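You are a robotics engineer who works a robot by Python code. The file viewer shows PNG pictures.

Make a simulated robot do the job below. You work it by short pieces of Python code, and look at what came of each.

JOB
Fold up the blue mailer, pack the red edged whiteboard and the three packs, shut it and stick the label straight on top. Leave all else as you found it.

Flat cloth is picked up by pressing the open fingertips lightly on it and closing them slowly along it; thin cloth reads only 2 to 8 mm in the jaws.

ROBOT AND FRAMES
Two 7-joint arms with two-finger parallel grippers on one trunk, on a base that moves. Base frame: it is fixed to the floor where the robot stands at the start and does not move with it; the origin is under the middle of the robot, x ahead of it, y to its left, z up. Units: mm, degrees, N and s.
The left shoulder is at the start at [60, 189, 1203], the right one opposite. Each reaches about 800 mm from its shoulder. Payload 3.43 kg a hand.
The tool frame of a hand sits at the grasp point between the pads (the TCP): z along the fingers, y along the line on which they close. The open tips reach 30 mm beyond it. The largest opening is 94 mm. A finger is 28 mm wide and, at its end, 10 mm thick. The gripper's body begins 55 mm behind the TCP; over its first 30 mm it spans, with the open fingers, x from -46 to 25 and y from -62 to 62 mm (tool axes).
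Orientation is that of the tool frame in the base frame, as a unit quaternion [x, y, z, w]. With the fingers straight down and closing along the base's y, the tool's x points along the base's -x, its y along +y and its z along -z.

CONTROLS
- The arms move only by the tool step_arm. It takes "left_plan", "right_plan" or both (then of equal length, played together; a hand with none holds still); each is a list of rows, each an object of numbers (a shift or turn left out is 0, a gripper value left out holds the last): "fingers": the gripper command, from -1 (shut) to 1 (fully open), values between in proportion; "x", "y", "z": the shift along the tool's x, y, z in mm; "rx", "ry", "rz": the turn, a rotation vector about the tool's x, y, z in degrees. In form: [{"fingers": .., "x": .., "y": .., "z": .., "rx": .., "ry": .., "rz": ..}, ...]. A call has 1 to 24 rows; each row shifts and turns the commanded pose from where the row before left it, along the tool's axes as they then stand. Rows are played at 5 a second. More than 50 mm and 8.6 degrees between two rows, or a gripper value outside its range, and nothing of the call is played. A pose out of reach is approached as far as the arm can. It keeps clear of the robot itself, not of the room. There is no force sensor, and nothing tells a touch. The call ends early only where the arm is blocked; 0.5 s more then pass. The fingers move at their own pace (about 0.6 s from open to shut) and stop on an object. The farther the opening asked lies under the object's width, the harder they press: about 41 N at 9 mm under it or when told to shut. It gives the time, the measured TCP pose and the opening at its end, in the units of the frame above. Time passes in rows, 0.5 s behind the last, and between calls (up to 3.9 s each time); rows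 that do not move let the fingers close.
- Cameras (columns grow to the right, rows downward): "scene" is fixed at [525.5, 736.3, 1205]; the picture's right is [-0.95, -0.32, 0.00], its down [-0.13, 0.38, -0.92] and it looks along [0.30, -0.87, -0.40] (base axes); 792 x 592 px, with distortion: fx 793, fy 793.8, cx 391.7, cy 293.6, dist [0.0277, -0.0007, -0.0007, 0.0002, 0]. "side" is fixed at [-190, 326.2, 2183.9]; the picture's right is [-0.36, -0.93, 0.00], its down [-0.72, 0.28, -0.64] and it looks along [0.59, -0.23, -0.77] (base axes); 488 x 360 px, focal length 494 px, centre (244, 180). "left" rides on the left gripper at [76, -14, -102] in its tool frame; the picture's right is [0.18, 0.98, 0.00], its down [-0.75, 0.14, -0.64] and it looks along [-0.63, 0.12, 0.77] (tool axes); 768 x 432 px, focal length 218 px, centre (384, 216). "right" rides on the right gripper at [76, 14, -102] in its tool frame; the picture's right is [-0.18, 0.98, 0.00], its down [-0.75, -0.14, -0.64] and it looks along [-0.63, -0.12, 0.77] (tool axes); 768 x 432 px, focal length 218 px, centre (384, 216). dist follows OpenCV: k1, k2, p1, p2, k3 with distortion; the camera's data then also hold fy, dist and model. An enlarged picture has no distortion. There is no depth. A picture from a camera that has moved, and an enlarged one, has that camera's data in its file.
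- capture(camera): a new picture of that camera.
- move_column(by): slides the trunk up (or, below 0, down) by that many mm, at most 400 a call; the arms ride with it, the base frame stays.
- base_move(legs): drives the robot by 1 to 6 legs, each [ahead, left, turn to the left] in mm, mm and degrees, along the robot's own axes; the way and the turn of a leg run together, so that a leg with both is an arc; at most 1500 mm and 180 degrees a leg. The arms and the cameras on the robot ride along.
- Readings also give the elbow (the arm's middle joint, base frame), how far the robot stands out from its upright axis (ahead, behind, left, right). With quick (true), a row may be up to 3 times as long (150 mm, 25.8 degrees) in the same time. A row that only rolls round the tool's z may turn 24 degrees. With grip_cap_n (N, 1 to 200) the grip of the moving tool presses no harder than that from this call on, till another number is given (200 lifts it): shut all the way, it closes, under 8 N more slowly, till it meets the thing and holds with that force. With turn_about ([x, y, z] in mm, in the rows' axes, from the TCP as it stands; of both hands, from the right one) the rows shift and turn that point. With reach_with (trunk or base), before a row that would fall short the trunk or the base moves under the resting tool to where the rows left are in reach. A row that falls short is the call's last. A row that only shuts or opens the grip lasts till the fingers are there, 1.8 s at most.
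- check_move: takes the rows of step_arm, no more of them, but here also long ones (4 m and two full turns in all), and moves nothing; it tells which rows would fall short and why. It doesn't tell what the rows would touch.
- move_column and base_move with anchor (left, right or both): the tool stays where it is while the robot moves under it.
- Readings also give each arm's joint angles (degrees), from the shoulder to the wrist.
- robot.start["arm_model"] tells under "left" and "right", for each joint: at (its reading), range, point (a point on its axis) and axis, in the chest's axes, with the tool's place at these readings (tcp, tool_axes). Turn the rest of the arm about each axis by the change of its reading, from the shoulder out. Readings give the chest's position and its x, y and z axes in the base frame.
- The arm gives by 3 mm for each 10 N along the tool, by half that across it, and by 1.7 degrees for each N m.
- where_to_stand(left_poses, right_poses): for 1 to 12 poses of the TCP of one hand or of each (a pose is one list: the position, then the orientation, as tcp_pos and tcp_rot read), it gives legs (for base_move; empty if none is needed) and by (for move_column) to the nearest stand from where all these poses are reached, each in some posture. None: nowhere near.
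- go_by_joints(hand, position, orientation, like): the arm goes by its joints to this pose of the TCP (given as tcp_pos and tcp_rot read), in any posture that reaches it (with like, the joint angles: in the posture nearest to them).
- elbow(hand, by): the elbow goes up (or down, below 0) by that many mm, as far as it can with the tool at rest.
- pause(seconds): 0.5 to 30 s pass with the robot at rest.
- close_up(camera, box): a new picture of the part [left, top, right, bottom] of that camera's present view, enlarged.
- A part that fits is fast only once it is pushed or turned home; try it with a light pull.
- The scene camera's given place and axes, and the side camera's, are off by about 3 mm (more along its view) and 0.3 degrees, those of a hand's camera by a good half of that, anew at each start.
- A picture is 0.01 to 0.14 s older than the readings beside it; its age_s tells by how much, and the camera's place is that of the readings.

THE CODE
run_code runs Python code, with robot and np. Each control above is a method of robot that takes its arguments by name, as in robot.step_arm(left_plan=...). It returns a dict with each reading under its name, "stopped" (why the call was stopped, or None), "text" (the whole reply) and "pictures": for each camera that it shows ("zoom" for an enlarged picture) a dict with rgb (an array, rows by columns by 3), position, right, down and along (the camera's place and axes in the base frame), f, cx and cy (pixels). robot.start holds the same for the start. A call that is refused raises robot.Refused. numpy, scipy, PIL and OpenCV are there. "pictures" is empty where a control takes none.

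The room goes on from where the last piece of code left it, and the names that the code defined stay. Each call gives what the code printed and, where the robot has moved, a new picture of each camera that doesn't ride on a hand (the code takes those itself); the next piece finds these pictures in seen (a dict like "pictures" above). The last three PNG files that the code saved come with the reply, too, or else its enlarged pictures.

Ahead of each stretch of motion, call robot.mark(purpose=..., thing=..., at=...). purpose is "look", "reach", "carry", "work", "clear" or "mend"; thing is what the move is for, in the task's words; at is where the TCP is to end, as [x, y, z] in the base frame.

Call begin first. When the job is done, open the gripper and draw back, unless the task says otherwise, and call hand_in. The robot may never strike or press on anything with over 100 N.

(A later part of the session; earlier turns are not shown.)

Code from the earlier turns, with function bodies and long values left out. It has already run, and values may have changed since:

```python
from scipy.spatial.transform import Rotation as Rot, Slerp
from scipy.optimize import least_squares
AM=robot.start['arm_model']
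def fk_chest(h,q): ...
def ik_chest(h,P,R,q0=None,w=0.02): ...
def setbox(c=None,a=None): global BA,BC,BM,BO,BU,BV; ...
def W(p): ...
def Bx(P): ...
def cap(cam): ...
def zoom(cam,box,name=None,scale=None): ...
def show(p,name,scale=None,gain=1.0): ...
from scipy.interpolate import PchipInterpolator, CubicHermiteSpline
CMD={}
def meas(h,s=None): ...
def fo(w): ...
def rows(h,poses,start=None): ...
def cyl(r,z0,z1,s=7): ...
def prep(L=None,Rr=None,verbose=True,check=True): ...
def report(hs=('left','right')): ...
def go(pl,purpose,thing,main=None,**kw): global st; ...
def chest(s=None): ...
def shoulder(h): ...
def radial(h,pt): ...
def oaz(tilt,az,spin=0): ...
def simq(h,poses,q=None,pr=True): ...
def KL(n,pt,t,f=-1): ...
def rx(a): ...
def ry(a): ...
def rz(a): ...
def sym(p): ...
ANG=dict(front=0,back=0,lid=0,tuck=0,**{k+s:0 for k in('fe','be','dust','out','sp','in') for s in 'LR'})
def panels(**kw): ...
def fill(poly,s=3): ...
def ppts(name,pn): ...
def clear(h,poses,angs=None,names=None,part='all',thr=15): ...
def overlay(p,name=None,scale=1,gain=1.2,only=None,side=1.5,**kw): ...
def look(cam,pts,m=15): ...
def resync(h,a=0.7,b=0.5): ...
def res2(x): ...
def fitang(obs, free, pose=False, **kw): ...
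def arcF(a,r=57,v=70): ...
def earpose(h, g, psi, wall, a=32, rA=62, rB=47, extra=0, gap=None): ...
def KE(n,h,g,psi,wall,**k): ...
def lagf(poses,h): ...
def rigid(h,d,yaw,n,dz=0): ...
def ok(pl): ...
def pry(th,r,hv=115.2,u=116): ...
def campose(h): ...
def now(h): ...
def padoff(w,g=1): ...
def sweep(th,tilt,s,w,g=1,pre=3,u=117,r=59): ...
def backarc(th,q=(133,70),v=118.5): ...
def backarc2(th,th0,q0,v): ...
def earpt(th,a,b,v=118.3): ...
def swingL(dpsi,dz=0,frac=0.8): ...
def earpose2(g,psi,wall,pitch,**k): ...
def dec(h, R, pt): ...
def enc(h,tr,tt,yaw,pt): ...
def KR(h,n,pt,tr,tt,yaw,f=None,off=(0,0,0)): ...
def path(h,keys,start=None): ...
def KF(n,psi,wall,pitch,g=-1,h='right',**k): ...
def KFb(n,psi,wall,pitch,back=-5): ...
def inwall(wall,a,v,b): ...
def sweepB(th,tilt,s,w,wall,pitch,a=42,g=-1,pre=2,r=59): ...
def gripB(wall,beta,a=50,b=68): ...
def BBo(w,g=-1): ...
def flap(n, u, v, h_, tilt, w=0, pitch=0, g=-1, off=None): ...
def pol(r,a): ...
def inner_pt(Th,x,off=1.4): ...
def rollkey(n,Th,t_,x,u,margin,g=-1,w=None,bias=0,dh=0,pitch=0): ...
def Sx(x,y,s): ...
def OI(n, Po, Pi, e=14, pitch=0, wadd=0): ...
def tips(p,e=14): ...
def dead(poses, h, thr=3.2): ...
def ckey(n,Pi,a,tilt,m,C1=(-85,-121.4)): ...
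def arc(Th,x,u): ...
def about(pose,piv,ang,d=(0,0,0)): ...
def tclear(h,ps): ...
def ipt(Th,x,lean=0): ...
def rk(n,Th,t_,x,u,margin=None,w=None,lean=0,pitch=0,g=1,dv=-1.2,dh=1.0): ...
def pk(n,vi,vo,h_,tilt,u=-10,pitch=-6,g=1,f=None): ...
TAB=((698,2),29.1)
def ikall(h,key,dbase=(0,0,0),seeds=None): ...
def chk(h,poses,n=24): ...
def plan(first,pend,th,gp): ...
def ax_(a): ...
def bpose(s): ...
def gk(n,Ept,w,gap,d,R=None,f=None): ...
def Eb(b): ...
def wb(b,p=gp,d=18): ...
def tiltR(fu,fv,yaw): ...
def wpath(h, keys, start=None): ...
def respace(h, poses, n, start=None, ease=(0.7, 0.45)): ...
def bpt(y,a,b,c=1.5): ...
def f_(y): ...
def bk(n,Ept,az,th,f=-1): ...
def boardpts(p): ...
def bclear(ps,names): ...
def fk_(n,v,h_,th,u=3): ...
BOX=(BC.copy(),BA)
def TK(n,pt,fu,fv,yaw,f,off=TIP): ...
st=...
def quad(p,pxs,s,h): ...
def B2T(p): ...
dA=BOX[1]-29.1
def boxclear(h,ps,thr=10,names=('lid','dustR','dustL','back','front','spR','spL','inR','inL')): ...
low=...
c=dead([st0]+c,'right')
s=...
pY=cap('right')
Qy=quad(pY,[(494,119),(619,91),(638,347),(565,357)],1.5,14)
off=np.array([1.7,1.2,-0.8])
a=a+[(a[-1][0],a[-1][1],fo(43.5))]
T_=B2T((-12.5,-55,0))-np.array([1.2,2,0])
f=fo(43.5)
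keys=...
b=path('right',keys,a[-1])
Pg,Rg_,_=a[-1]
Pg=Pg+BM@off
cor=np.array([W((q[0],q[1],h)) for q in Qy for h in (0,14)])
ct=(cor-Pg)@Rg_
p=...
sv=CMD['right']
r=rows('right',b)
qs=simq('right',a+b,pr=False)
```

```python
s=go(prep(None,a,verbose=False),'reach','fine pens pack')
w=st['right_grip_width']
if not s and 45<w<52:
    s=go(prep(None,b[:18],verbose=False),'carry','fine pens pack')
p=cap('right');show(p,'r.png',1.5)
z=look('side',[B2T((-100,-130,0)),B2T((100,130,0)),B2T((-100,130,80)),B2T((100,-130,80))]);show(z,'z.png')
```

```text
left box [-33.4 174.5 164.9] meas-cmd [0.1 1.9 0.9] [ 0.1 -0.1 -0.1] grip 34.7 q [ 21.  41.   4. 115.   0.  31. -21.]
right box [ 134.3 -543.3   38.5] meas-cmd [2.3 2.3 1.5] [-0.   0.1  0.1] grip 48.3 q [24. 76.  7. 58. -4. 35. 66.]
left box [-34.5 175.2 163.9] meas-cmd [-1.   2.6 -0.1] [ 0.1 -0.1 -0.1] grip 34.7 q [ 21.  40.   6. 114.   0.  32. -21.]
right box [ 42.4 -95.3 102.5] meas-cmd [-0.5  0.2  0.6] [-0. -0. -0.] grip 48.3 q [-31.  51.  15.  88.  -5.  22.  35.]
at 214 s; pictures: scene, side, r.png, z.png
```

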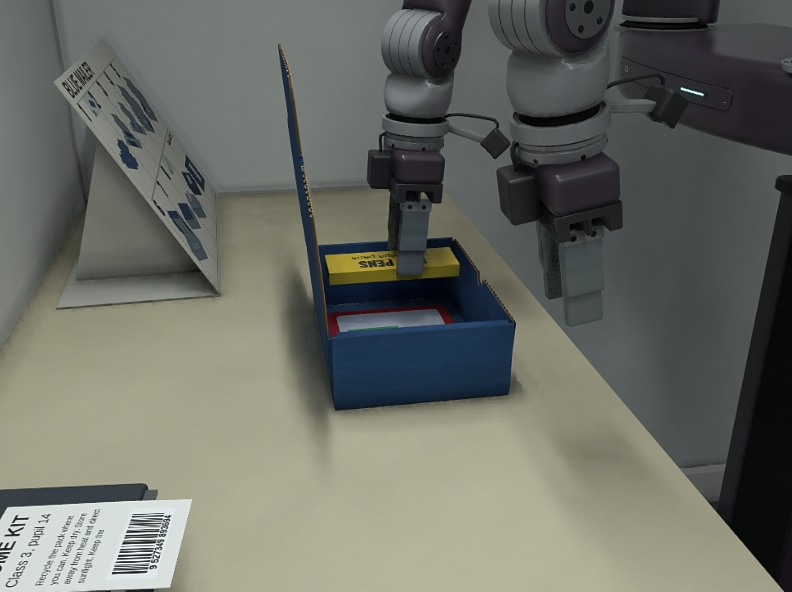

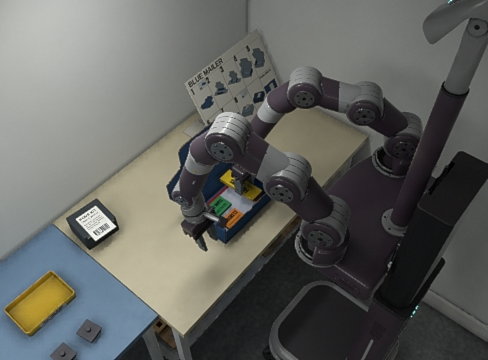

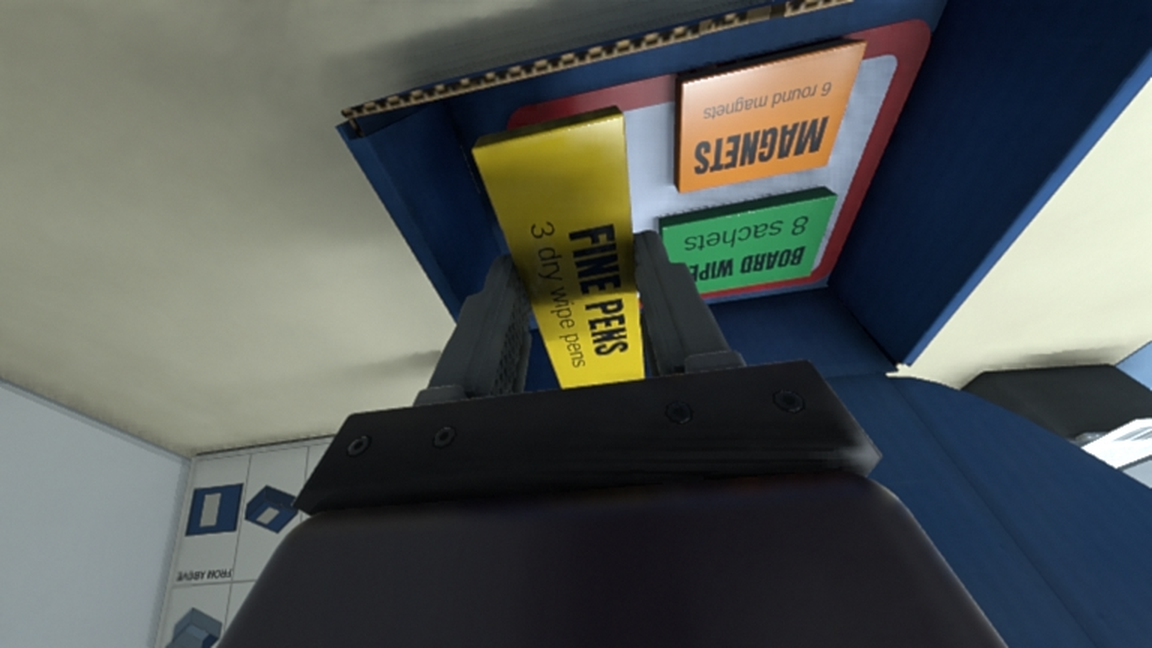

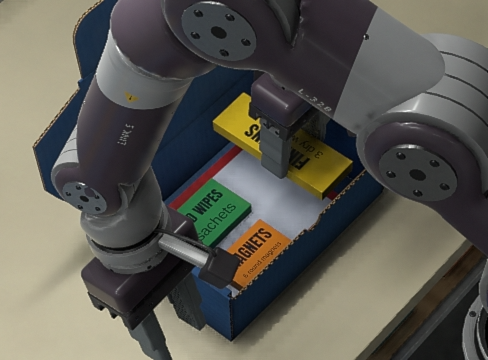

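```python
low=[(p[0]+BM@np.array([min(2.2,1.2*(i+1)),0,2.6*(i+1)/4]),p[1],p[2]) for i,p in enumerate(b[18:])]
low=low+[(low[-1][0],low[-1][1],fo(62))]
s=go(prep(None,low,verbose=False),'carry','fine pens pack')
p=cap('right');show(p,'r.png',1.5)
z=look('side',[B2T((-100,-130,0)),B2T((100,130,0)),B2T((-100,130,80)),B2T((100,-130,80))]);show(z,'z.png')
z=zoom('side',[175,20,300,135]);show(z,'card.png',2.0,1.5)
for h in ('left','right'):
    print(h,np.array(AM[h]['point']).round(0).tolist(),AM[h]['range'])
```

```text
left box [-34.6 175.1 164. ] meas-cmd [-1.1  2.6  0. ] [ 0.1 -0.1 -0.1] grip 34.7 q [ 21.  40.   6. 114.   0.  32. -21.]
right box [ 48.1 -93.6  42.7] meas-cmd [ 2.   1.8 -1.3] [ 0.1  0.  -0. ] grip 62.5 q [-31.  61.  16.  81.  -4.  19.  34.]
left [[58.0, 189.0, -100.0], [58.0, 189.0, 0.0], [135.0, 185.0, 139.0], [278.0, 178.0, 215.0], [353.0, 174.0, 160.0], [450.0, 169.0, 3.0], [450.0, 169.0, -67.0]] [[-129.0, 129.0], [-18.0, 155.0], [-26.0, 95.0], [2.0, 147.0], [-164.0, 164.0], [-115.0, 55.0], [-172.0, 172.0]]
right [[58.0, -189.0, -100.0], [58.0, -189.0, 0.0], [102.0, -183.0, 153.0], [238.0, -164.0, 239.0], [284.0, -157.0, 159.0], [311.0, -154.0, -23.0], [311.0, -154.0, -93.0]] [[-129.0, 129.0], [-18.0, 155.0], [-26.0, 95.0], [2.0, 147.0], [-164.0, 164.0], [-115.0, 55.0], [-172.0, 172.0]]
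at 215 s; pictures: scene, side, r.png, z.png, card.png
```

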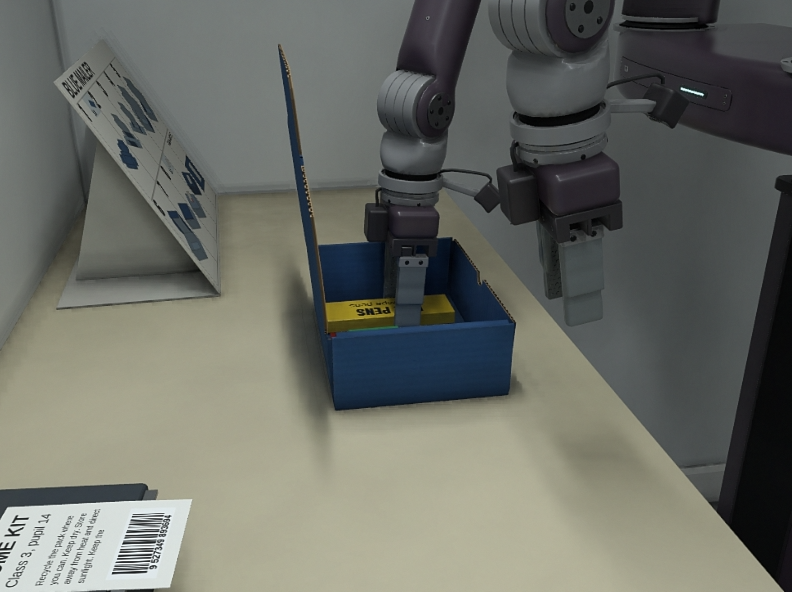

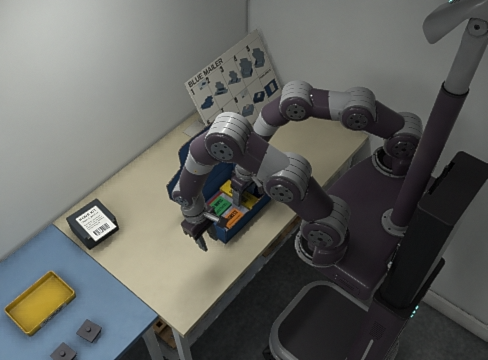

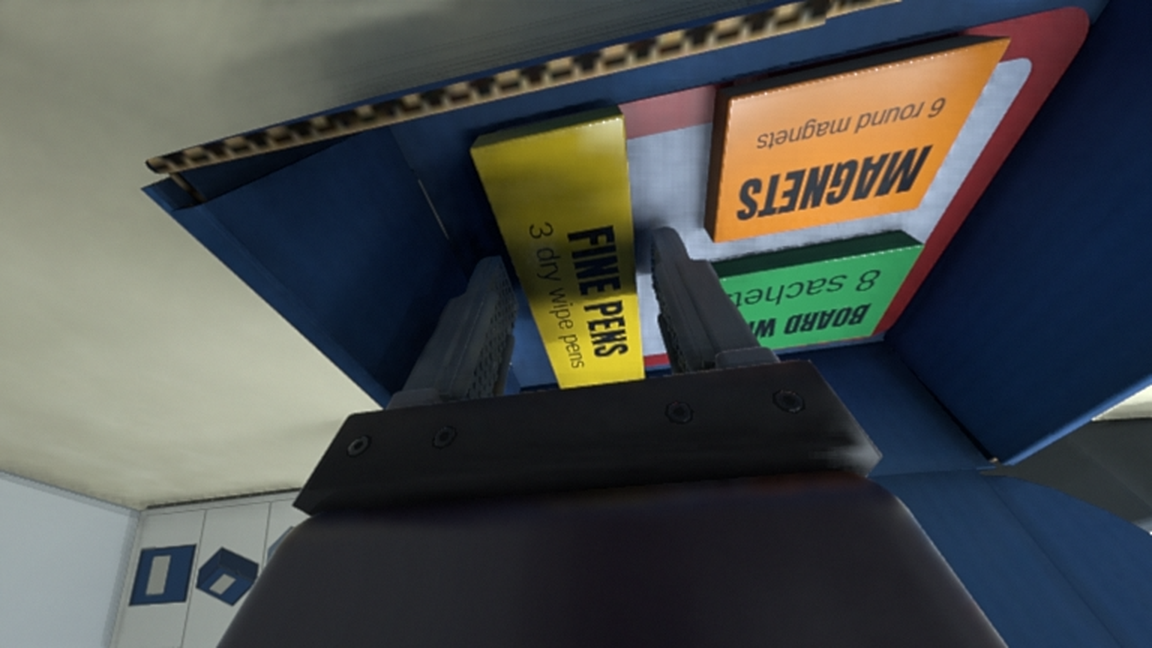

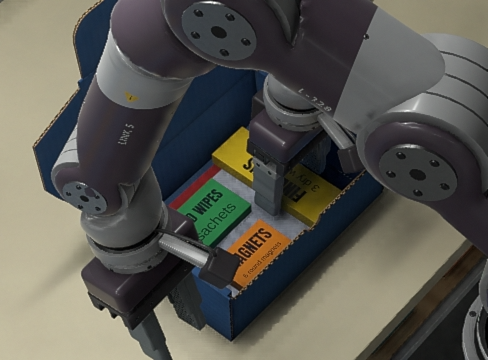

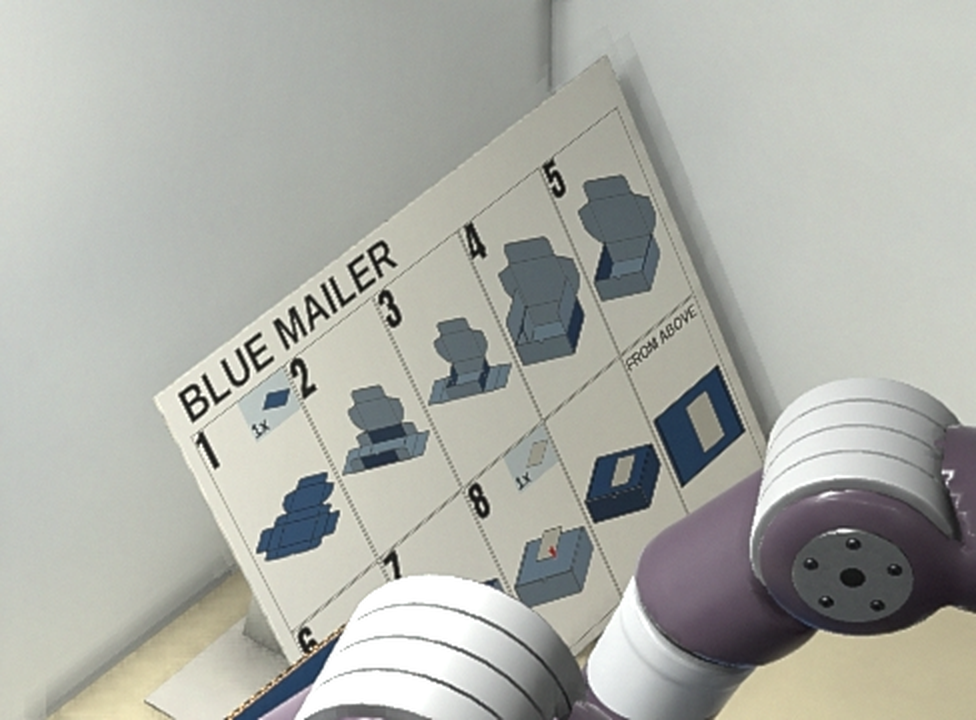

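```python
setbox(*BOX)
def lidA(th): return th+90-ANG['back']   # crease angle for lid th deg forward of upright
def flapframe(g,th,ph):
    S='L' if g>0 else 'R';k,o,R=panels(**{'lid':lidA(th),'dust'+S:ph})['dust'+S];return o,R[:,0],R[:,1],R[:,2]  # origin, a, d, inner normal
def flappose(g,th,ph,psi,f,a0=120,d0=48,sx=1,back=0):
    o,A_,D_,N_=flapframe(g,th,ph);s,c=np.sin(np.radians(psi)),np.cos(np.radians(psi))
    z=-(c*A_+s*D_);x=sx*(c*D_-s*A_);y=np.cross(z,x);R=np.array([x,y,z]).T
    return (W(o+a0*A_+d0*D_-(30+back)*z),BM@R,f)
def tuckframe(th,ph):
    k,o,R=panels(lid=lidA(th),tuck=ph)['tuck'];return o,R[:,0],R[:,2]   # origin, s, inner normal
def tuckpose(g,th,ph,f,s0=36,vt=93,sx=1,back=0,chi=0):
    o,S_,N_=tuckframe(th,ph);V_=np.array([0,g,0.]);s,c=np.sin(np.radians(chi)),np.cos(np.radians(chi))
    z=-(c*V_+s*S_);x=sx*(c*S_-s*V_);R=np.array([x,np.cross(z,x),z]).T
    return (W(o+s0*S_+vt*V_-(30+back)*z),BM@R,f)
def follow(h,poses,seed,db=(0,0,0),pr=1):
    c,A=chest();q=np.array(seed,float);out=[]
    for i,(P,R,f) in enumerate(poses):
        q,e=ik_chest(h,A.T@(P-BM@np.array(db,float)-c),A.T@R,q,w=0.01 if i==0 else 0.02);out.append(np.r_[q,e])
    out=np.array(out)
    if pr: print(out[::pr].round(0).astype(int))
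    return out
np.set_printoptions(suppress=True,linewidth=150)
print(shoulder('left').round(0),shoulder('right').round(0))
for h,g in (('right',-1),('left',1)):
  for psi in (35,50):
    for db in ((0,0,0),(0,0,150)):
        ps=[flappose(g,-5,ph,psi,0) for ph in np.linspace(0,95,5)]+[flappose(g,th,95,psi,0) for th in (7,20,33,45)]
        print(h,psi,db)
        follow(h,ps,[0,50,20,80,g*70,-60,0],db)
```

```text
[-401.  102.  403.] [-406. -276.  404.]
right 35 (0, 0, 0)
[[   1   57    6   66 -140  -64   68    0]
 [  -1   41   14   87 -127  -41   73    0]
 [  -7   29   23   98 -106  -21   77    0]
 [ -18   19   36   96  -90   -2   89    0]
 [ -29   24   29   95  -69   17   98    0]
 [ -34    3   67   81 -104   25  136    0]
 [ -41   -3   86   76 -122   41  160    0]
 [ -46    2   94   70 -125   54  170   18]
 [ -47    8   94   65 -124   54  171   66]]
right 35 (0, 0, 150)
[[   1   79    5   55 -137  -56   60    0]
 [  -1   61   19   74 -112  -35   55    0]
 [  -7   43   44   74  -75  -21   44    0]
 [ -18   23   83   46  -55   -3   54    0]
 [ -29   25   90   28  -56   20   83    0]
 [ -34   23   94   39 -113   26  146    0]
 [ -41   33   94   41 -129   47  171    0]
 [ -46   46   94   29 -124   54  171   29]
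 [ -47   66   94    3 -123   54  168   67]]
right 50 (0, 0, 0)
[[   6   62    7   64 -127  -71   56    0]
 [   5   42   19   89 -104  -48   48    0]
 [  -3   25   34  100  -65  -34   32    0]
 [ -18   19   37  106   -5  -28    4    0]
 [ -33   30   23  109   55  -32  -23    0]
 [ -39   30   33  111   46  -52   -5    0]
 [ -45   37   42  107   47  -74    7    0]
 [ -51   50   47   97   53  -91   14    0]
 [ -53   65   48   83   59 -104   17    0]]
right 50 (0, 0, 150)
[[   6   87    3   48 -125  -68   51    0]
 [   5   65   22   74  -95  -47   33    0]
 [  -3   51   37   85  -49  -41   12    0]
 [ -18   46   41   91   -3  -44    2    0]
 [ -33   52   33   90   42  -41   -6    0]
 [ -39   56   40   88   41  -60    4    0]
 [ -45   67   43   80   46  -77   10    0]
 [ -51   83   42   67   53  -90   13    0]
 [ -53  102   35   51   57  -99   10    0]]
left 35 (0, 0, 0)
[[  21   65    2   55 -148  -78   59    0]
 [  22   46   11   79 -138  -54   65    0]
 [  20   32   19   96 -121  -34   69    0]
 [  12   17   34  100  -96  -16   70    0]
 [  -1    6   50   93  -83    4   88    0]
 [  -1  -17   84   85 -163   14  169    0]
 [  -6  -17   92   90 -161   40  171   17]
 [  -8  -11   94   91 -160   54  171   45]
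 [  -9   -6   94   87 -159   54  171   91]]
left 35 (0, 0, 150)
[[  21   88   -1   42 -147  -72   55    0]
 [  22   67   13   69 -131  -46   54    0]
 [  20   51   30   80  -99  -29   44    0]
 [  12   31   60   73  -59  -18   32    0]
 [  -1   34   51   84   11  -19   -5    0]
 [  -1   34   62   86    6  -43    1    0]
 [  -1   41   72   80    5  -68    3    0]
 [  -2   57   76   67    5  -88    5    0]
 [  -2   77   73   51    6 -101    6    0]]
left 50 (0, 0, 0)
[[  25   74    0   47 -138  -89   55    0]
 [  28   50   14   78 -124  -62   50    0]
 [  26   32   26   97  -96  -43   40    0]
 [  16   15   42  105  -51  -32   21    0]
 [  -2   15   39  112   11  -32   -4    0]
 [  -2   15   51  115    8  -58    1    0]
 [  -3   22   65  108    7  -85    4    0]
 [  -4   37   75   93    9 -107    6    0]
 [  -4   45   92   62   10 -114    7    0]]
left 50 (0, 0, 150)
[[  26  110  -12   20 -138  -91   58    5]
 [  28   74   11   66 -119  -57   41    0]
 [  26   57   28   84  -82  -44   20    0]
 [  16   47   40   93  -35  -46    2    0]
 [  -2   45   42   97    7  -49    0    0]
 [  -2   51   51   94    7  -73    3    0]
 [  -3   63   57   84    7  -94    5    0]
 [  -4   81   56   69    9 -109    6    0]
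 [  -4   98   57   45    9 -114    7    0]]
at 215 s; pictures: none, as the robot has not moved
```

```python
def ik2(h,P,R,q0,db=(0,0,0),j3=20,w3=0.05):
    c,A=chest();Pc=A.T@(P-BM@np.array(db,float)-c);Rc=A.T@R
    rg=np.array(AM[h]['range']);q0=np.clip(np.array(q0,float),rg[:,0]+1.1,rg[:,1]-1.1)
    def f(q):
        p,r,_=fk_chest(h,q)
        return np.r_[p-Pc,Rot.from_matrix(r@Rc.T).as_rotvec()*200,(q-q0)*0.005,(q[2]-j3)*w3]
    s=least_squares(f,q0,bounds=(rg[:,0]+1,rg[:,1]-1),max_nfev=40)
    return s.x,np.linalg.norm(s.fun[:6])
def follow2(h,poses,seed,db=(0,0,0),pr=1,**k):
    q=seed;out=[]
    for P,R,f in poses:
        q,e=ik2(h,P,R,q,db,**k);out.append(np.r_[q,e])
    out=np.array(out)
    if pr: print(out[::pr].round(0).astype(int))
    return out
import time;t0=time.time()
for psi in (35,42):
  for db in ((0,0,0),(0,0,100),(0,0,180),(-40,60,100)):
    r=[]
    for h,g in (('right',-1),('left',1)):
        ps=[flappose(g,-5,ph,psi,0) for ph in np.linspace(0,95,6)]+[flappose(g,th,95,psi,0) for th in (10,30,50)]
        o=follow2(h,ps,[0,50,20,70,-130,-65,55],db,pr=0)
        r.append('%s J6 %s J4 %d..%d J2 %d J3 %d J5 %d e %.0f'%(h[0],o[[0,3,4,5,7,8],5].round(0),o[:,3].min(),o[:,3].max(),o[:,1].min(),o[:,2].max(),o[:,4].min(),o[:,7].max()))
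    print(psi,db);print('   ',r[0]);print('   ',r[1])
print(time.time()-t0)
for db in ((0,0,0),(0,0,100),(-40,60,100)):
    ps=[tuckpose(-1,th,ph,0,s0=38,sx=-1) for th,ph in ((50,0),(50,35),(52,70),(56,100),(69,100))]
    print(db);follow2('right',ps,[0,50,20,80,-90,-90,45],db)
```

```text
35 (0, 0, 0)
    r J6 [-65. -14.   3.  17.  54.  54.] J4 55..116 J2 0 J3 93 J5 -146 e 86
    l J6 [-81. -26. -13.   8.  54.  54.] J4 41..112 J2 -16 J3 93 J5 -162 e 111
35 (0, 0, 100)
    r J6 [-60. -18. -16. -18. -77. -97.] J4 49..109 J2 43 J3 20 J5 -138 e 0
    l J6 [ -76.  -25.  -22.  -22. -101. -114.] J4 32..122 J2 41 J3 58 J5 -148 e 0
35 (0, 0, 180)
    r J6 [-59. -23. -23. -21. -77. -92.] J4 36..98 J2 57 J3 20 J5 -138 e 0
    l J6 [ -81.  -26.  -27.  -29.  -98. -114.] J4 8..111 J2 56 J3 25 J5 -148 e 0
35 (-40, 60, 100)
    r J6 [ -78.  -18.  -12.  -14.  -81. -103.] J4 16..108 J2 45 J3 20 J5 -145 e 0
    l J6 [ -84.  -21.  -15.  -15.  -88. -111.] J4 9..113 J2 44 J3 20 J5 -147 e 0
42 (0, 0, 0)
    r J6 [ -68.  -20.  -16.  -22.  -83. -105.] J4 55..120 J2 27 J3 20 J5 -134 e 0
    l J6 [ -86.  -30.  -22.  -21. -109. -114.] J4 36..135 J2 24 J3 87 J5 -143 e 0
42 (0, 0, 100)
    r J6 [ -64.  -30.  -29.  -28.  -85. -102.] J4 47..109 J2 45 J3 20 J5 -132 e 0
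    l J6 [ -84.  -32.  -34.  -35. -110. -114.] J4 23..123 J2 43 J3 69 J5 -143 e 0
42 (0, 0, 180)
    r J6 [-64. -35. -35. -32. -83. -96.] J4 31..98 J2 59 J3 20 J5 -132 e 0
    l J6 [ -85.  -35.  -39.  -42. -106. -114.] J4 18..110 J2 59 J3 36 J5 -143 e 2
42 (-40, 60, 100)
    r J6 [ -84.  -26.  -25.  -24.  -89. -108.] J4 8..108 J2 46 J3 20 J5 -139 e 0
    l J6 [ -88.  -28.  -27.  -27.  -97. -114.] J4 12..113 J2 45 J3 30 J5 -141 e 0
10.61962103843689
(0, 0, 0)
[[   8   60   20   97  -99  -90  -48    0]
 [   8   64   20   97  -99  -90  -86    0]
 [   8   69   20   92  -99  -90 -123    0]
 [   8   74   20   85  -99  -90 -155    0]
 [   8   80   20   80  -99  -90 -169    0]]
(0, 0, 100)
[[   8   79   20   80  -99  -90  -49    0]
 [   8   83   20   78  -99  -90  -86    0]
 [   8   88   20   71  -99  -90 -121    0]
 [   8   93   20   62  -99  -91 -151    0]
 [   8  101   20   53  -99  -91 -163    0]]
(-40, 60, 100)
[[  16   81   20   66 -106  -93  -38    0]
 [  16   85   20   64 -106  -93  -74    0]
 [  16   91   20   56 -106  -94 -109    0]
 [  15   97   20   44 -105  -95 -138    0]
 [  16  107   20   32 -105  -96 -148    0]]
at 215 s; pictures: none, as the robot has not moved
```

```python
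for psiL,psiR,sl in ((36,40,0),(36,40,30),(38,40,40)):
    db=(0,0,110);print(psiL,psiR,sl)
    def sh(p,d): return (p[0]+BM@np.array([d,0,0]),p[1],p[2])
    for h,g,psi in (('right',-1,psiR),('left',1,psiL)):
        ps=[flappose(g,-5,0,psi,0,back=40)]+[flappose(g,-5,ph,psi,0) for ph in np.linspace(0,95,6)]+[sh(flappose(g,th,95,psi,0),sl*th/48) for th in (10,30,48)]+[sh(flappose(g,48,95,psi,0,back=40),sl)]
        o=follow2(h,ps,[0,50,20,70,-130,-65,55],db,pr=0)
        print('  %s J6 %s J4 %d..%d J2 %d J3 %d J5 %d e %.0f'%(h[0],o[[0,4,5,6,8,9,10],5].round(0),o[:,3].min(),o[:,3].max(),o[:,1].min(),o[:,2].max(),o[:,4].min(),o[:,7].max()))
    for chi in (0,-10):
        ps=[sh(tuckpose(-1,th,ph,0,s0=38,sx=-1,chi=chi,back=bk),sl) for th,ph,bk in ((48,0,35),(48,0,0),(52,70,0),(70,105,0),(70,105,40))]
        o=follow2('right',ps,[0,50,20,80,-90,-90,45],db,pr=0);print('   tuck',chi,o[3].round(0),o[4].round(0))
Pn=CMD['right'][0]+[0,0,110]
robot.mark(purpose='clear',thing='fine pens pack',at=[float(x) for x in Pn.round(1)])
m0={h:meas(h)[0] for h in CMD}
st=robot.move_column(by=110)
print(st['text'])
for h in CMD: print(h,(meas(h)[0]-m0[h]).round(1),(meas(h)[0]-CMD[h][0]).round(1))
```

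```text
36 40 0
  r J6 [-65. -27. -27. -25. -83. -98. -97.] J4 47..108 J2 46 J3 20 J5 -135 e 0
  l J6 [ -83.  -26.  -24.  -25. -102. -114. -114.] J4 25..121 J2 43 J3 74 J5 -148 e 0
   tuck 0 [   8.  104.   20.   47.  -99.  -91. -166.    0.] [  14.  105.   20.   44. -105.  -93. -164.    0.]
   tuck -10 [   7.   95.   20.   60. -100.  -81. -170.    0.] [  14.   94.   20.   60. -106.  -82. -169.    0.]
36 40 30
  r J6 [-65. -27. -27. -25. -81. -97. -98.] J4 47..107 J2 46 J3 20 J5 -135 e 0
  l J6 [ -83.  -26.  -24.  -25.  -98. -114. -114.] J4 25..120 J2 43 J3 60 J5 -148 e 0
   tuck 0 [   7.  108.   20.   35.  -98.  -93. -157.    0.] [  13.  109.   20.   31. -103.  -95. -155.    0.]
   tuck -10 [   7.   97.   20.   51. -100.  -82. -163.    0.] [  12.   96.   20.   51. -106.  -84. -162.    0.]
38 40 40
  r J6 [-65. -27. -27. -25. -81. -97. -98.] J4 47..107 J2 46 J3 20 J5 -135 e 0
  l J6 [ -85.  -28.  -28.  -29.  -99. -114. -114.] J4 21..120 J2 44 J3 58 J5 -147 e 0
   tuck 0 [   7.  109.   20.   29.  -97.  -93. -154.    0.] [  13.  111.   20.   24. -102.  -96. -151.    0.]
   tuck -10 [   6.   98.   20.   47. -100.  -83. -160.    0.] [  12.   97.   20.   47. -106.  -84. -159.    0.]
time_s: 216.9
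left_tcp_pos: [583.1, 138.2, 1071.8]
left_tcp_rot: [-0.245, 0.964, -0.06, -0.084]
left_grip_width: 34.7
left_joint angles: [21.3, 41.0, 4.9, 114.4, 0.4, 31.5, -21.2]
left_elbow: [527.5, 74.3, 1518.1]
right_tcp_pos: [787.0, -58.2, 951.9]
right_tcp_rot: [-0.25, 0.968, 0.014, 0.032]
right_grip_width: 62.5
right_joint angles: [-30.8, 61.3, 14.0, 82.6, -4.5, 18.3, 34.2]
right_elbow: [703.0, -184.3, 1397.4]
trunk travel left (down, up): [-885.0, 105.0]
robot x, y, heading: [406.7, -303.8, 28.1]
stands out: [493.0, 255.0, 372.0, 277.0]
chest position: [407.9, -301.0, 1311.2]
chest axes: [[0.8821, 0.471, -0.0023], [-0.471, 0.8821, -0.0013], [0.0014, 0.0022, 1.0]]
left [  0.5   0.  108. ] [ -1.7   1.7 108. ]
right [  1.4  -1.8 109.4] [  2.3   0.8 108.1]
at 217 s; pictures: scene, side
```

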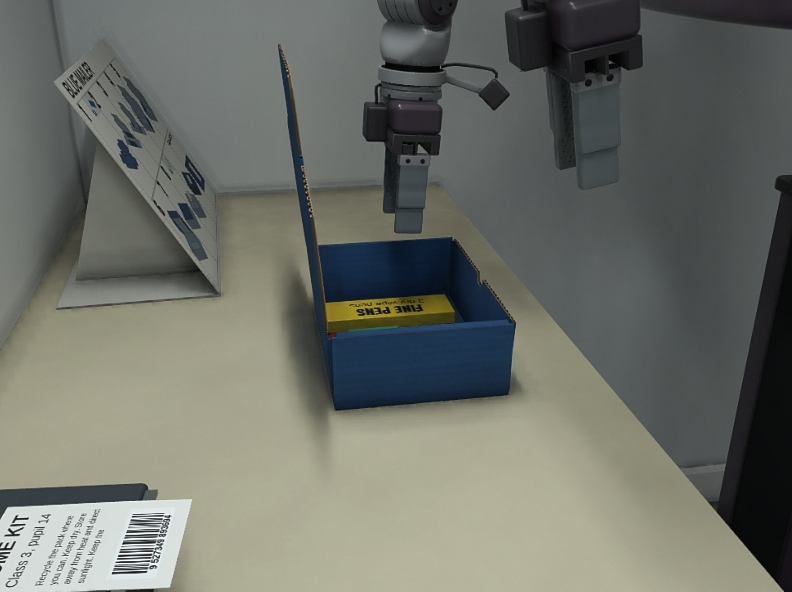

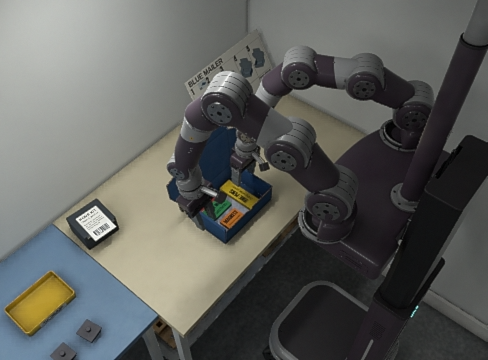

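```python
for h in CMD: CMD[h]=(CMD[h][0]+[0,0,109.],CMD[h][1],CMD[h][2])
z=look('scene',[(110,-175,310),(110,175,310),(-90,120,0),(90,120,0),(-90,-120,80)]);overlay(z,'ov.png',1.6)
pl_=cap('left');overlay(pl_,'ovl.png',1.5)
pr_=cap('right');overlay(pr_,'ovr.png',1.5)
```

```text
(p, name=None, scale=1, gain=1.2, only=None, side=1.5, **kw)
at 217 s; pictures: ov.png, ovl.png, ovr.png
```

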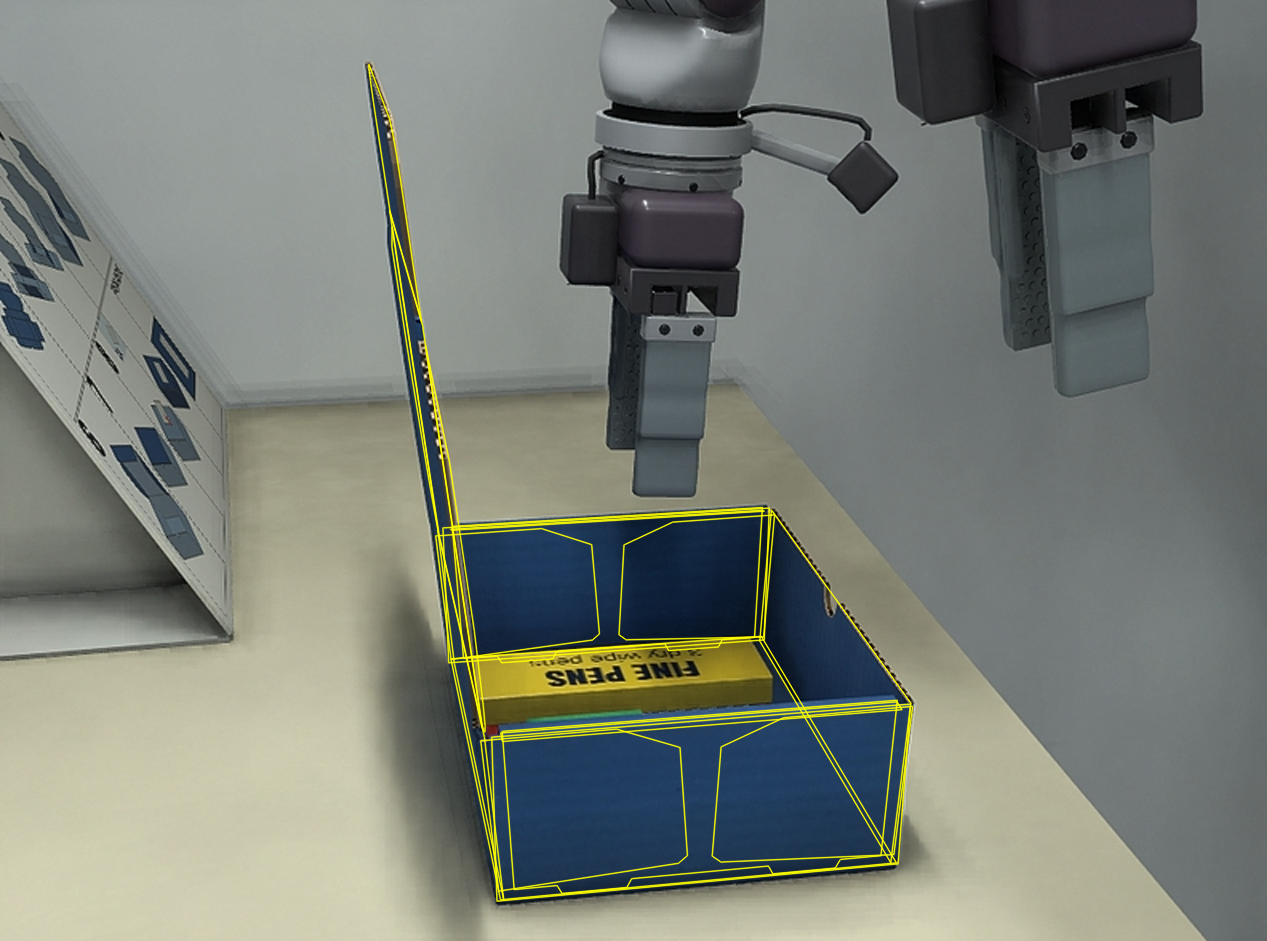

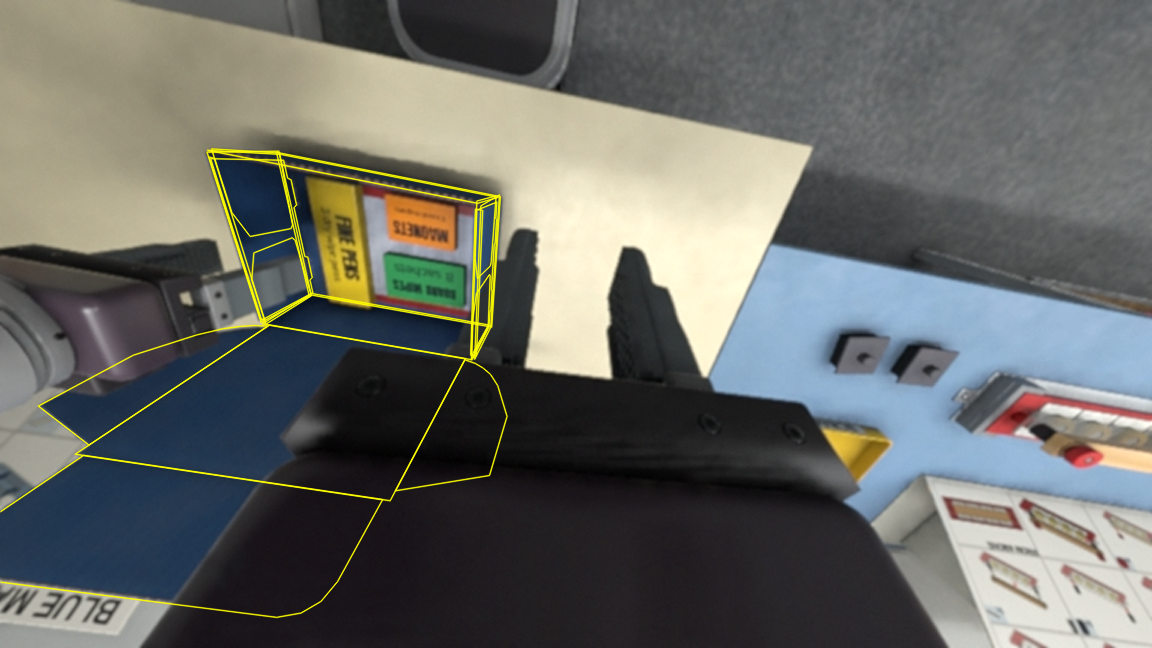

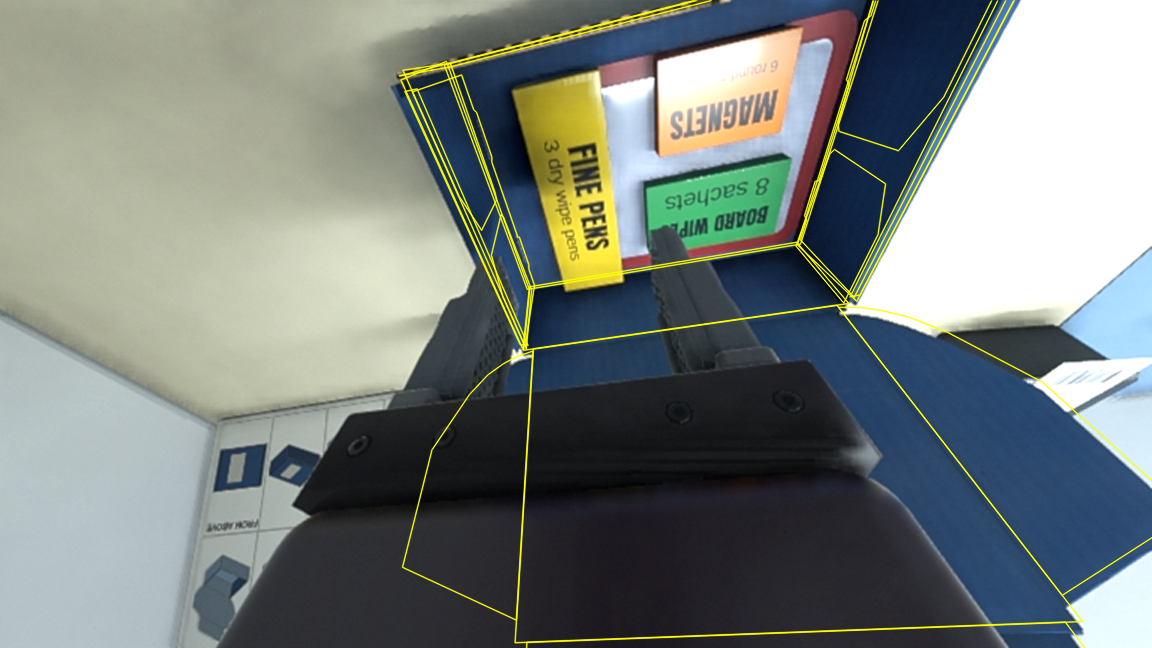

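```python
def fkw(h,q):
    c,A=chest();p,r,pts=fk_chest(h,q);return c+A@p,A@r
def jpath(h,vias,ts,endpose,f1,n=60,q0=None,start=None):
    q0=np.array(st[h+'_joint angles'] if q0 is None else q0,float);S0=start or CMD[h]
    Q=np.array([q0]+[np.array(v,float) for v in vias]);t=np.array([0]+list(ts),float)
    sp=PchipInterpolator(t,Q);tt=np.linspace(0,t[-1],n+1)
    Pa,Ra=fkw(h,Q[0]);Pb,Rb=fkw(h,Q[-1]);d0=S0[0]-Pa;d1=endpose[0]-Pb
    r0=Rot.from_matrix(S0[1]@Ra.T).as_rotvec();r1=Rot.from_matrix(endpose[1]@Rb.T).as_rotvec();out=[]
    for x in tt[1:]:
        s=x/t[-1];P,R=fkw(h,sp(x));out.append((P+d0*(1-s)+d1*s,Rot.from_rotvec(r0*(1-s)+r1*s).as_matrix()@R,S0[2]+(f1-S0[2])*min(1,s*1.3)))
    return out
TH0=ANG['back']+ANG['lid']-90;print(TH0)
PSI={'left':37,'right':40};G={'left':1,'right':-1}
pre={h:flappose(G[h],TH0,0,PSI[h],fo(26),back=42) for h in PSI}
qe={h:ik2(h,pre[h][0],pre[h][1],[0,70,15,60,-135,-70,55],j3=10)[0] for h in PSI};print({h:qe[h].round(0) for h in qe})
vR=[-29,47,14,88,-6,-16,30];vL=[22,44,6,112,-2,-14,-16]
JP={'right':jpath('right',[vR,qe['right']],[0.33,1],pre['right'],fo(26)),'left':jpath('left',[vL,qe['left']],[0.33,1],pre['left'],fo(26))}
AP={h:dead(respace(h,JP[h],22),h) for h in JP}
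for i in range(22): print(i,*[(Bx(AP[h][i][0]).round(0),(BM.T@AP[h][i][1][:,2]).round(2)) for h in ('left','right')])
pl=prep(AP['left'],AP['right'])
for h in AP: clear(h,AP[h],None,['lid','tuck','dustL','dustR','front','spR','spL'],thr=25)
for h in AP: print(np.array(simq(h,AP[h],pr=False))[::2].round(0))
```

```text
-5.630538677880963
{'left': array([  24.,   78.,   10.,   32., -148.,  -83.,   58.]), 'right': array([   6.,   68.,   10.,   55., -136.,  -65.,   60.])}
0 (array([-73., 219., 269.]), array([-0.09, -0.04, -1.  ])) (array([  2., -47., 169.]), array([ 0.14,  0.06, -0.99]))
1 (array([-43., 232., 266.]), array([ 0.06,  0.02, -1.  ])) (array([ 24., -34., 195.]), array([ 0.24,  0.12, -0.96]))
2 (array([-12., 246., 267.]), array([ 0.21,  0.08, -0.97])) (array([ 46., -22., 222.]), array([ 0.34,  0.18, -0.92]))
3 (array([ 19., 258., 271.]), array([ 0.35,  0.14, -0.93])) (array([ 67., -11., 250.]), array([ 0.43,  0.24, -0.87]))
4 (array([ 47., 270., 280.]), array([ 0.49,  0.18, -0.85])) (array([ 87.,  -2., 279.]), array([ 0.52,  0.3 , -0.8 ]))
5 (array([ 79., 279., 292.]), array([ 0.62,  0.21, -0.76])) (array([106.,   5., 305.]), array([ 0.6 ,  0.35, -0.72]))
6 (array([113., 281., 308.]), array([ 0.73,  0.19, -0.65])) (array([124.,   9., 325.]), array([ 0.67,  0.4 , -0.63]))
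7 (array([145., 275., 325.]), array([ 0.83,  0.13, -0.54])) (array([142.,  11., 345.]), array([ 0.72,  0.45, -0.53]))
8 (array([173., 263., 342.]), array([ 0.9 ,  0.04, -0.44])) (array([157.,  11., 364.]), array([ 0.73,  0.51, -0.45]))
9 (array([195., 246., 357.]), array([ 0.93, -0.08, -0.35])) (array([168.,  11., 380.]), array([ 0.73,  0.58, -0.37]))
10 (array([210., 225., 368.]), array([ 0.94, -0.21, -0.27])) (array([175.,  10., 391.]), array([ 0.7 ,  0.64, -0.32]))
11 (array([218., 203., 375.]), array([ 0.91, -0.36, -0.22])) (array([178.,   6., 398.]), array([ 0.64,  0.71, -0.29]))
12 (array([219., 181., 377.]), array([ 0.84, -0.5 , -0.2 ])) (array([178.,  -1., 398.]), array([ 0.58,  0.77, -0.28]))
13 (array([214., 162., 373.]), array([ 0.75, -0.62, -0.21])) (array([174., -11., 392.]), array([ 0.5 ,  0.82, -0.29]))
14 (array([203., 147., 364.]), array([ 0.64, -0.72, -0.25])) (array([168., -26., 381.]), array([ 0.41,  0.85, -0.33]))
15 (array([189., 139., 349.]), array([ 0.52, -0.8 , -0.32])) (array([160., -46., 364.]), array([ 0.32,  0.86, -0.39]))
16 (array([173., 137., 331.]), array([ 0.39, -0.83, -0.4 ])) (array([151., -70., 344.]), array([ 0.23,  0.86, -0.46]))
17 (array([155., 143., 311.]), array([ 0.26, -0.83, -0.5 ])) (array([141., -98., 321.]), array([ 0.15,  0.83, -0.54]))
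18 (array([139., 155., 291.]), array([ 0.14, -0.79, -0.6 ])) (array([ 130., -130.,  297.]), array([ 0.07,  0.78, -0.62]))
19 (array([123., 173., 272.]), array([ 0.03, -0.72, -0.7 ])) (array([ 119., -164.,  275.]), array([-0.  ,  0.72, -0.69]))
20 (array([112., 190., 260.]), array([-0.04, -0.65, -0.76])) (array([ 111., -188.,  260.]), array([-0.05,  0.68, -0.74]))
21 (array([106., 201., 253.]), array([-0.08, -0.6 , -0.79])) (array([ 106., -204.,  250.]), array([-0.08,  0.64, -0.76]))
rows 22 hand gap min 108 at 14
left max step 37.7 mm 9.3 deg lowest body h 262
right max step 41.6 mm 7.1 deg lowest body h 218
every row is in reach
3 tip [ 80.  -4. 224.] {'lid': 5.1, 'tuck': 12.9}
4 tip [103.   7. 255.] {'lid': 2.3, 'tuck': -0.6}
5 tip [124.  16. 283.] {'tuck': -1.1}
6 tip [144.  21. 306.] {'tuck': 1.7}
12 tip [195.  22. 390.] {'tuck': 20.1}
13 tip [189.  13. 384.] {'tuck': 22.4}
16 tip [158. -44. 330.] {'tuck': 20.7}
17 tip [145. -74. 305.] {'tuck': 0.4}
18 tip [ 132. -107.  279.] {'tuck': -0.8}
20 tip [ 110. -168.  237.] {'dustR': 20.3}
21 tip [ 104. -184.  227.] {'dustR': 23.5}
18 tip [143. 131. 273.] {'tuck': 17.5}
19 tip [124. 152. 251.] {'dustL': 24.7}
20 tip [111. 170. 237.] {'dustL': 20.1}
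21 tip [104. 183. 229.] {'dustL': 23.8}
[[ -31.   59.   14.   84.   -5.   15.   34.]
 [ -30.   53.   14.   86.   -6.    4.   33.]
 [ -30.   46.   20.   84.   -5.   -6.   30.]
 [ -28.   44.   21.   83.   -7.  -19.   30.]
 [ -25.   45.   20.   81.  -19.  -30.   33.]
 [ -20.   47.   18.   78.  -36.  -39.   37.]
 [ -15.   51.   15.   75.  -56.  -47.   41.]
 [ -10.   55.   12.   71.  -76.  -53.   45.]
 [  -4.   60.    9.   67.  -97.  -58.   50.]
 [   1.   66.    7.   63. -117.  -62.   54.]
 [   5.   70.    5.   60. -132.  -64.   58.]]
[[  21.   41.    5.  114.    0.   25.  -20.]
 [  21.   41.    7.  113.   -2.    6.  -17.]
 [  22.   42.   10.  110.   -1.  -13.  -17.]
 [  22.   45.   10.  105.  -10.  -29.  -10.]
 [  22.   51.    8.   97.  -26.  -42.   -1.]
 [  23.   56.    5.   89.  -45.  -51.    8.]
 [  23.   63.    2.   81.  -64.  -60.   17.]
 [  23.   69.   -2.   72.  -85.  -67.   27.]
 [  24.   75.   -5.   63. -106.  -72.   37.]
 [  24.   80.   -8.   55. -127.  -77.   47.]
 [  24.   84.  -10.   48. -144.  -80.   55.]]
at 217 s; pictures: scene, side
```

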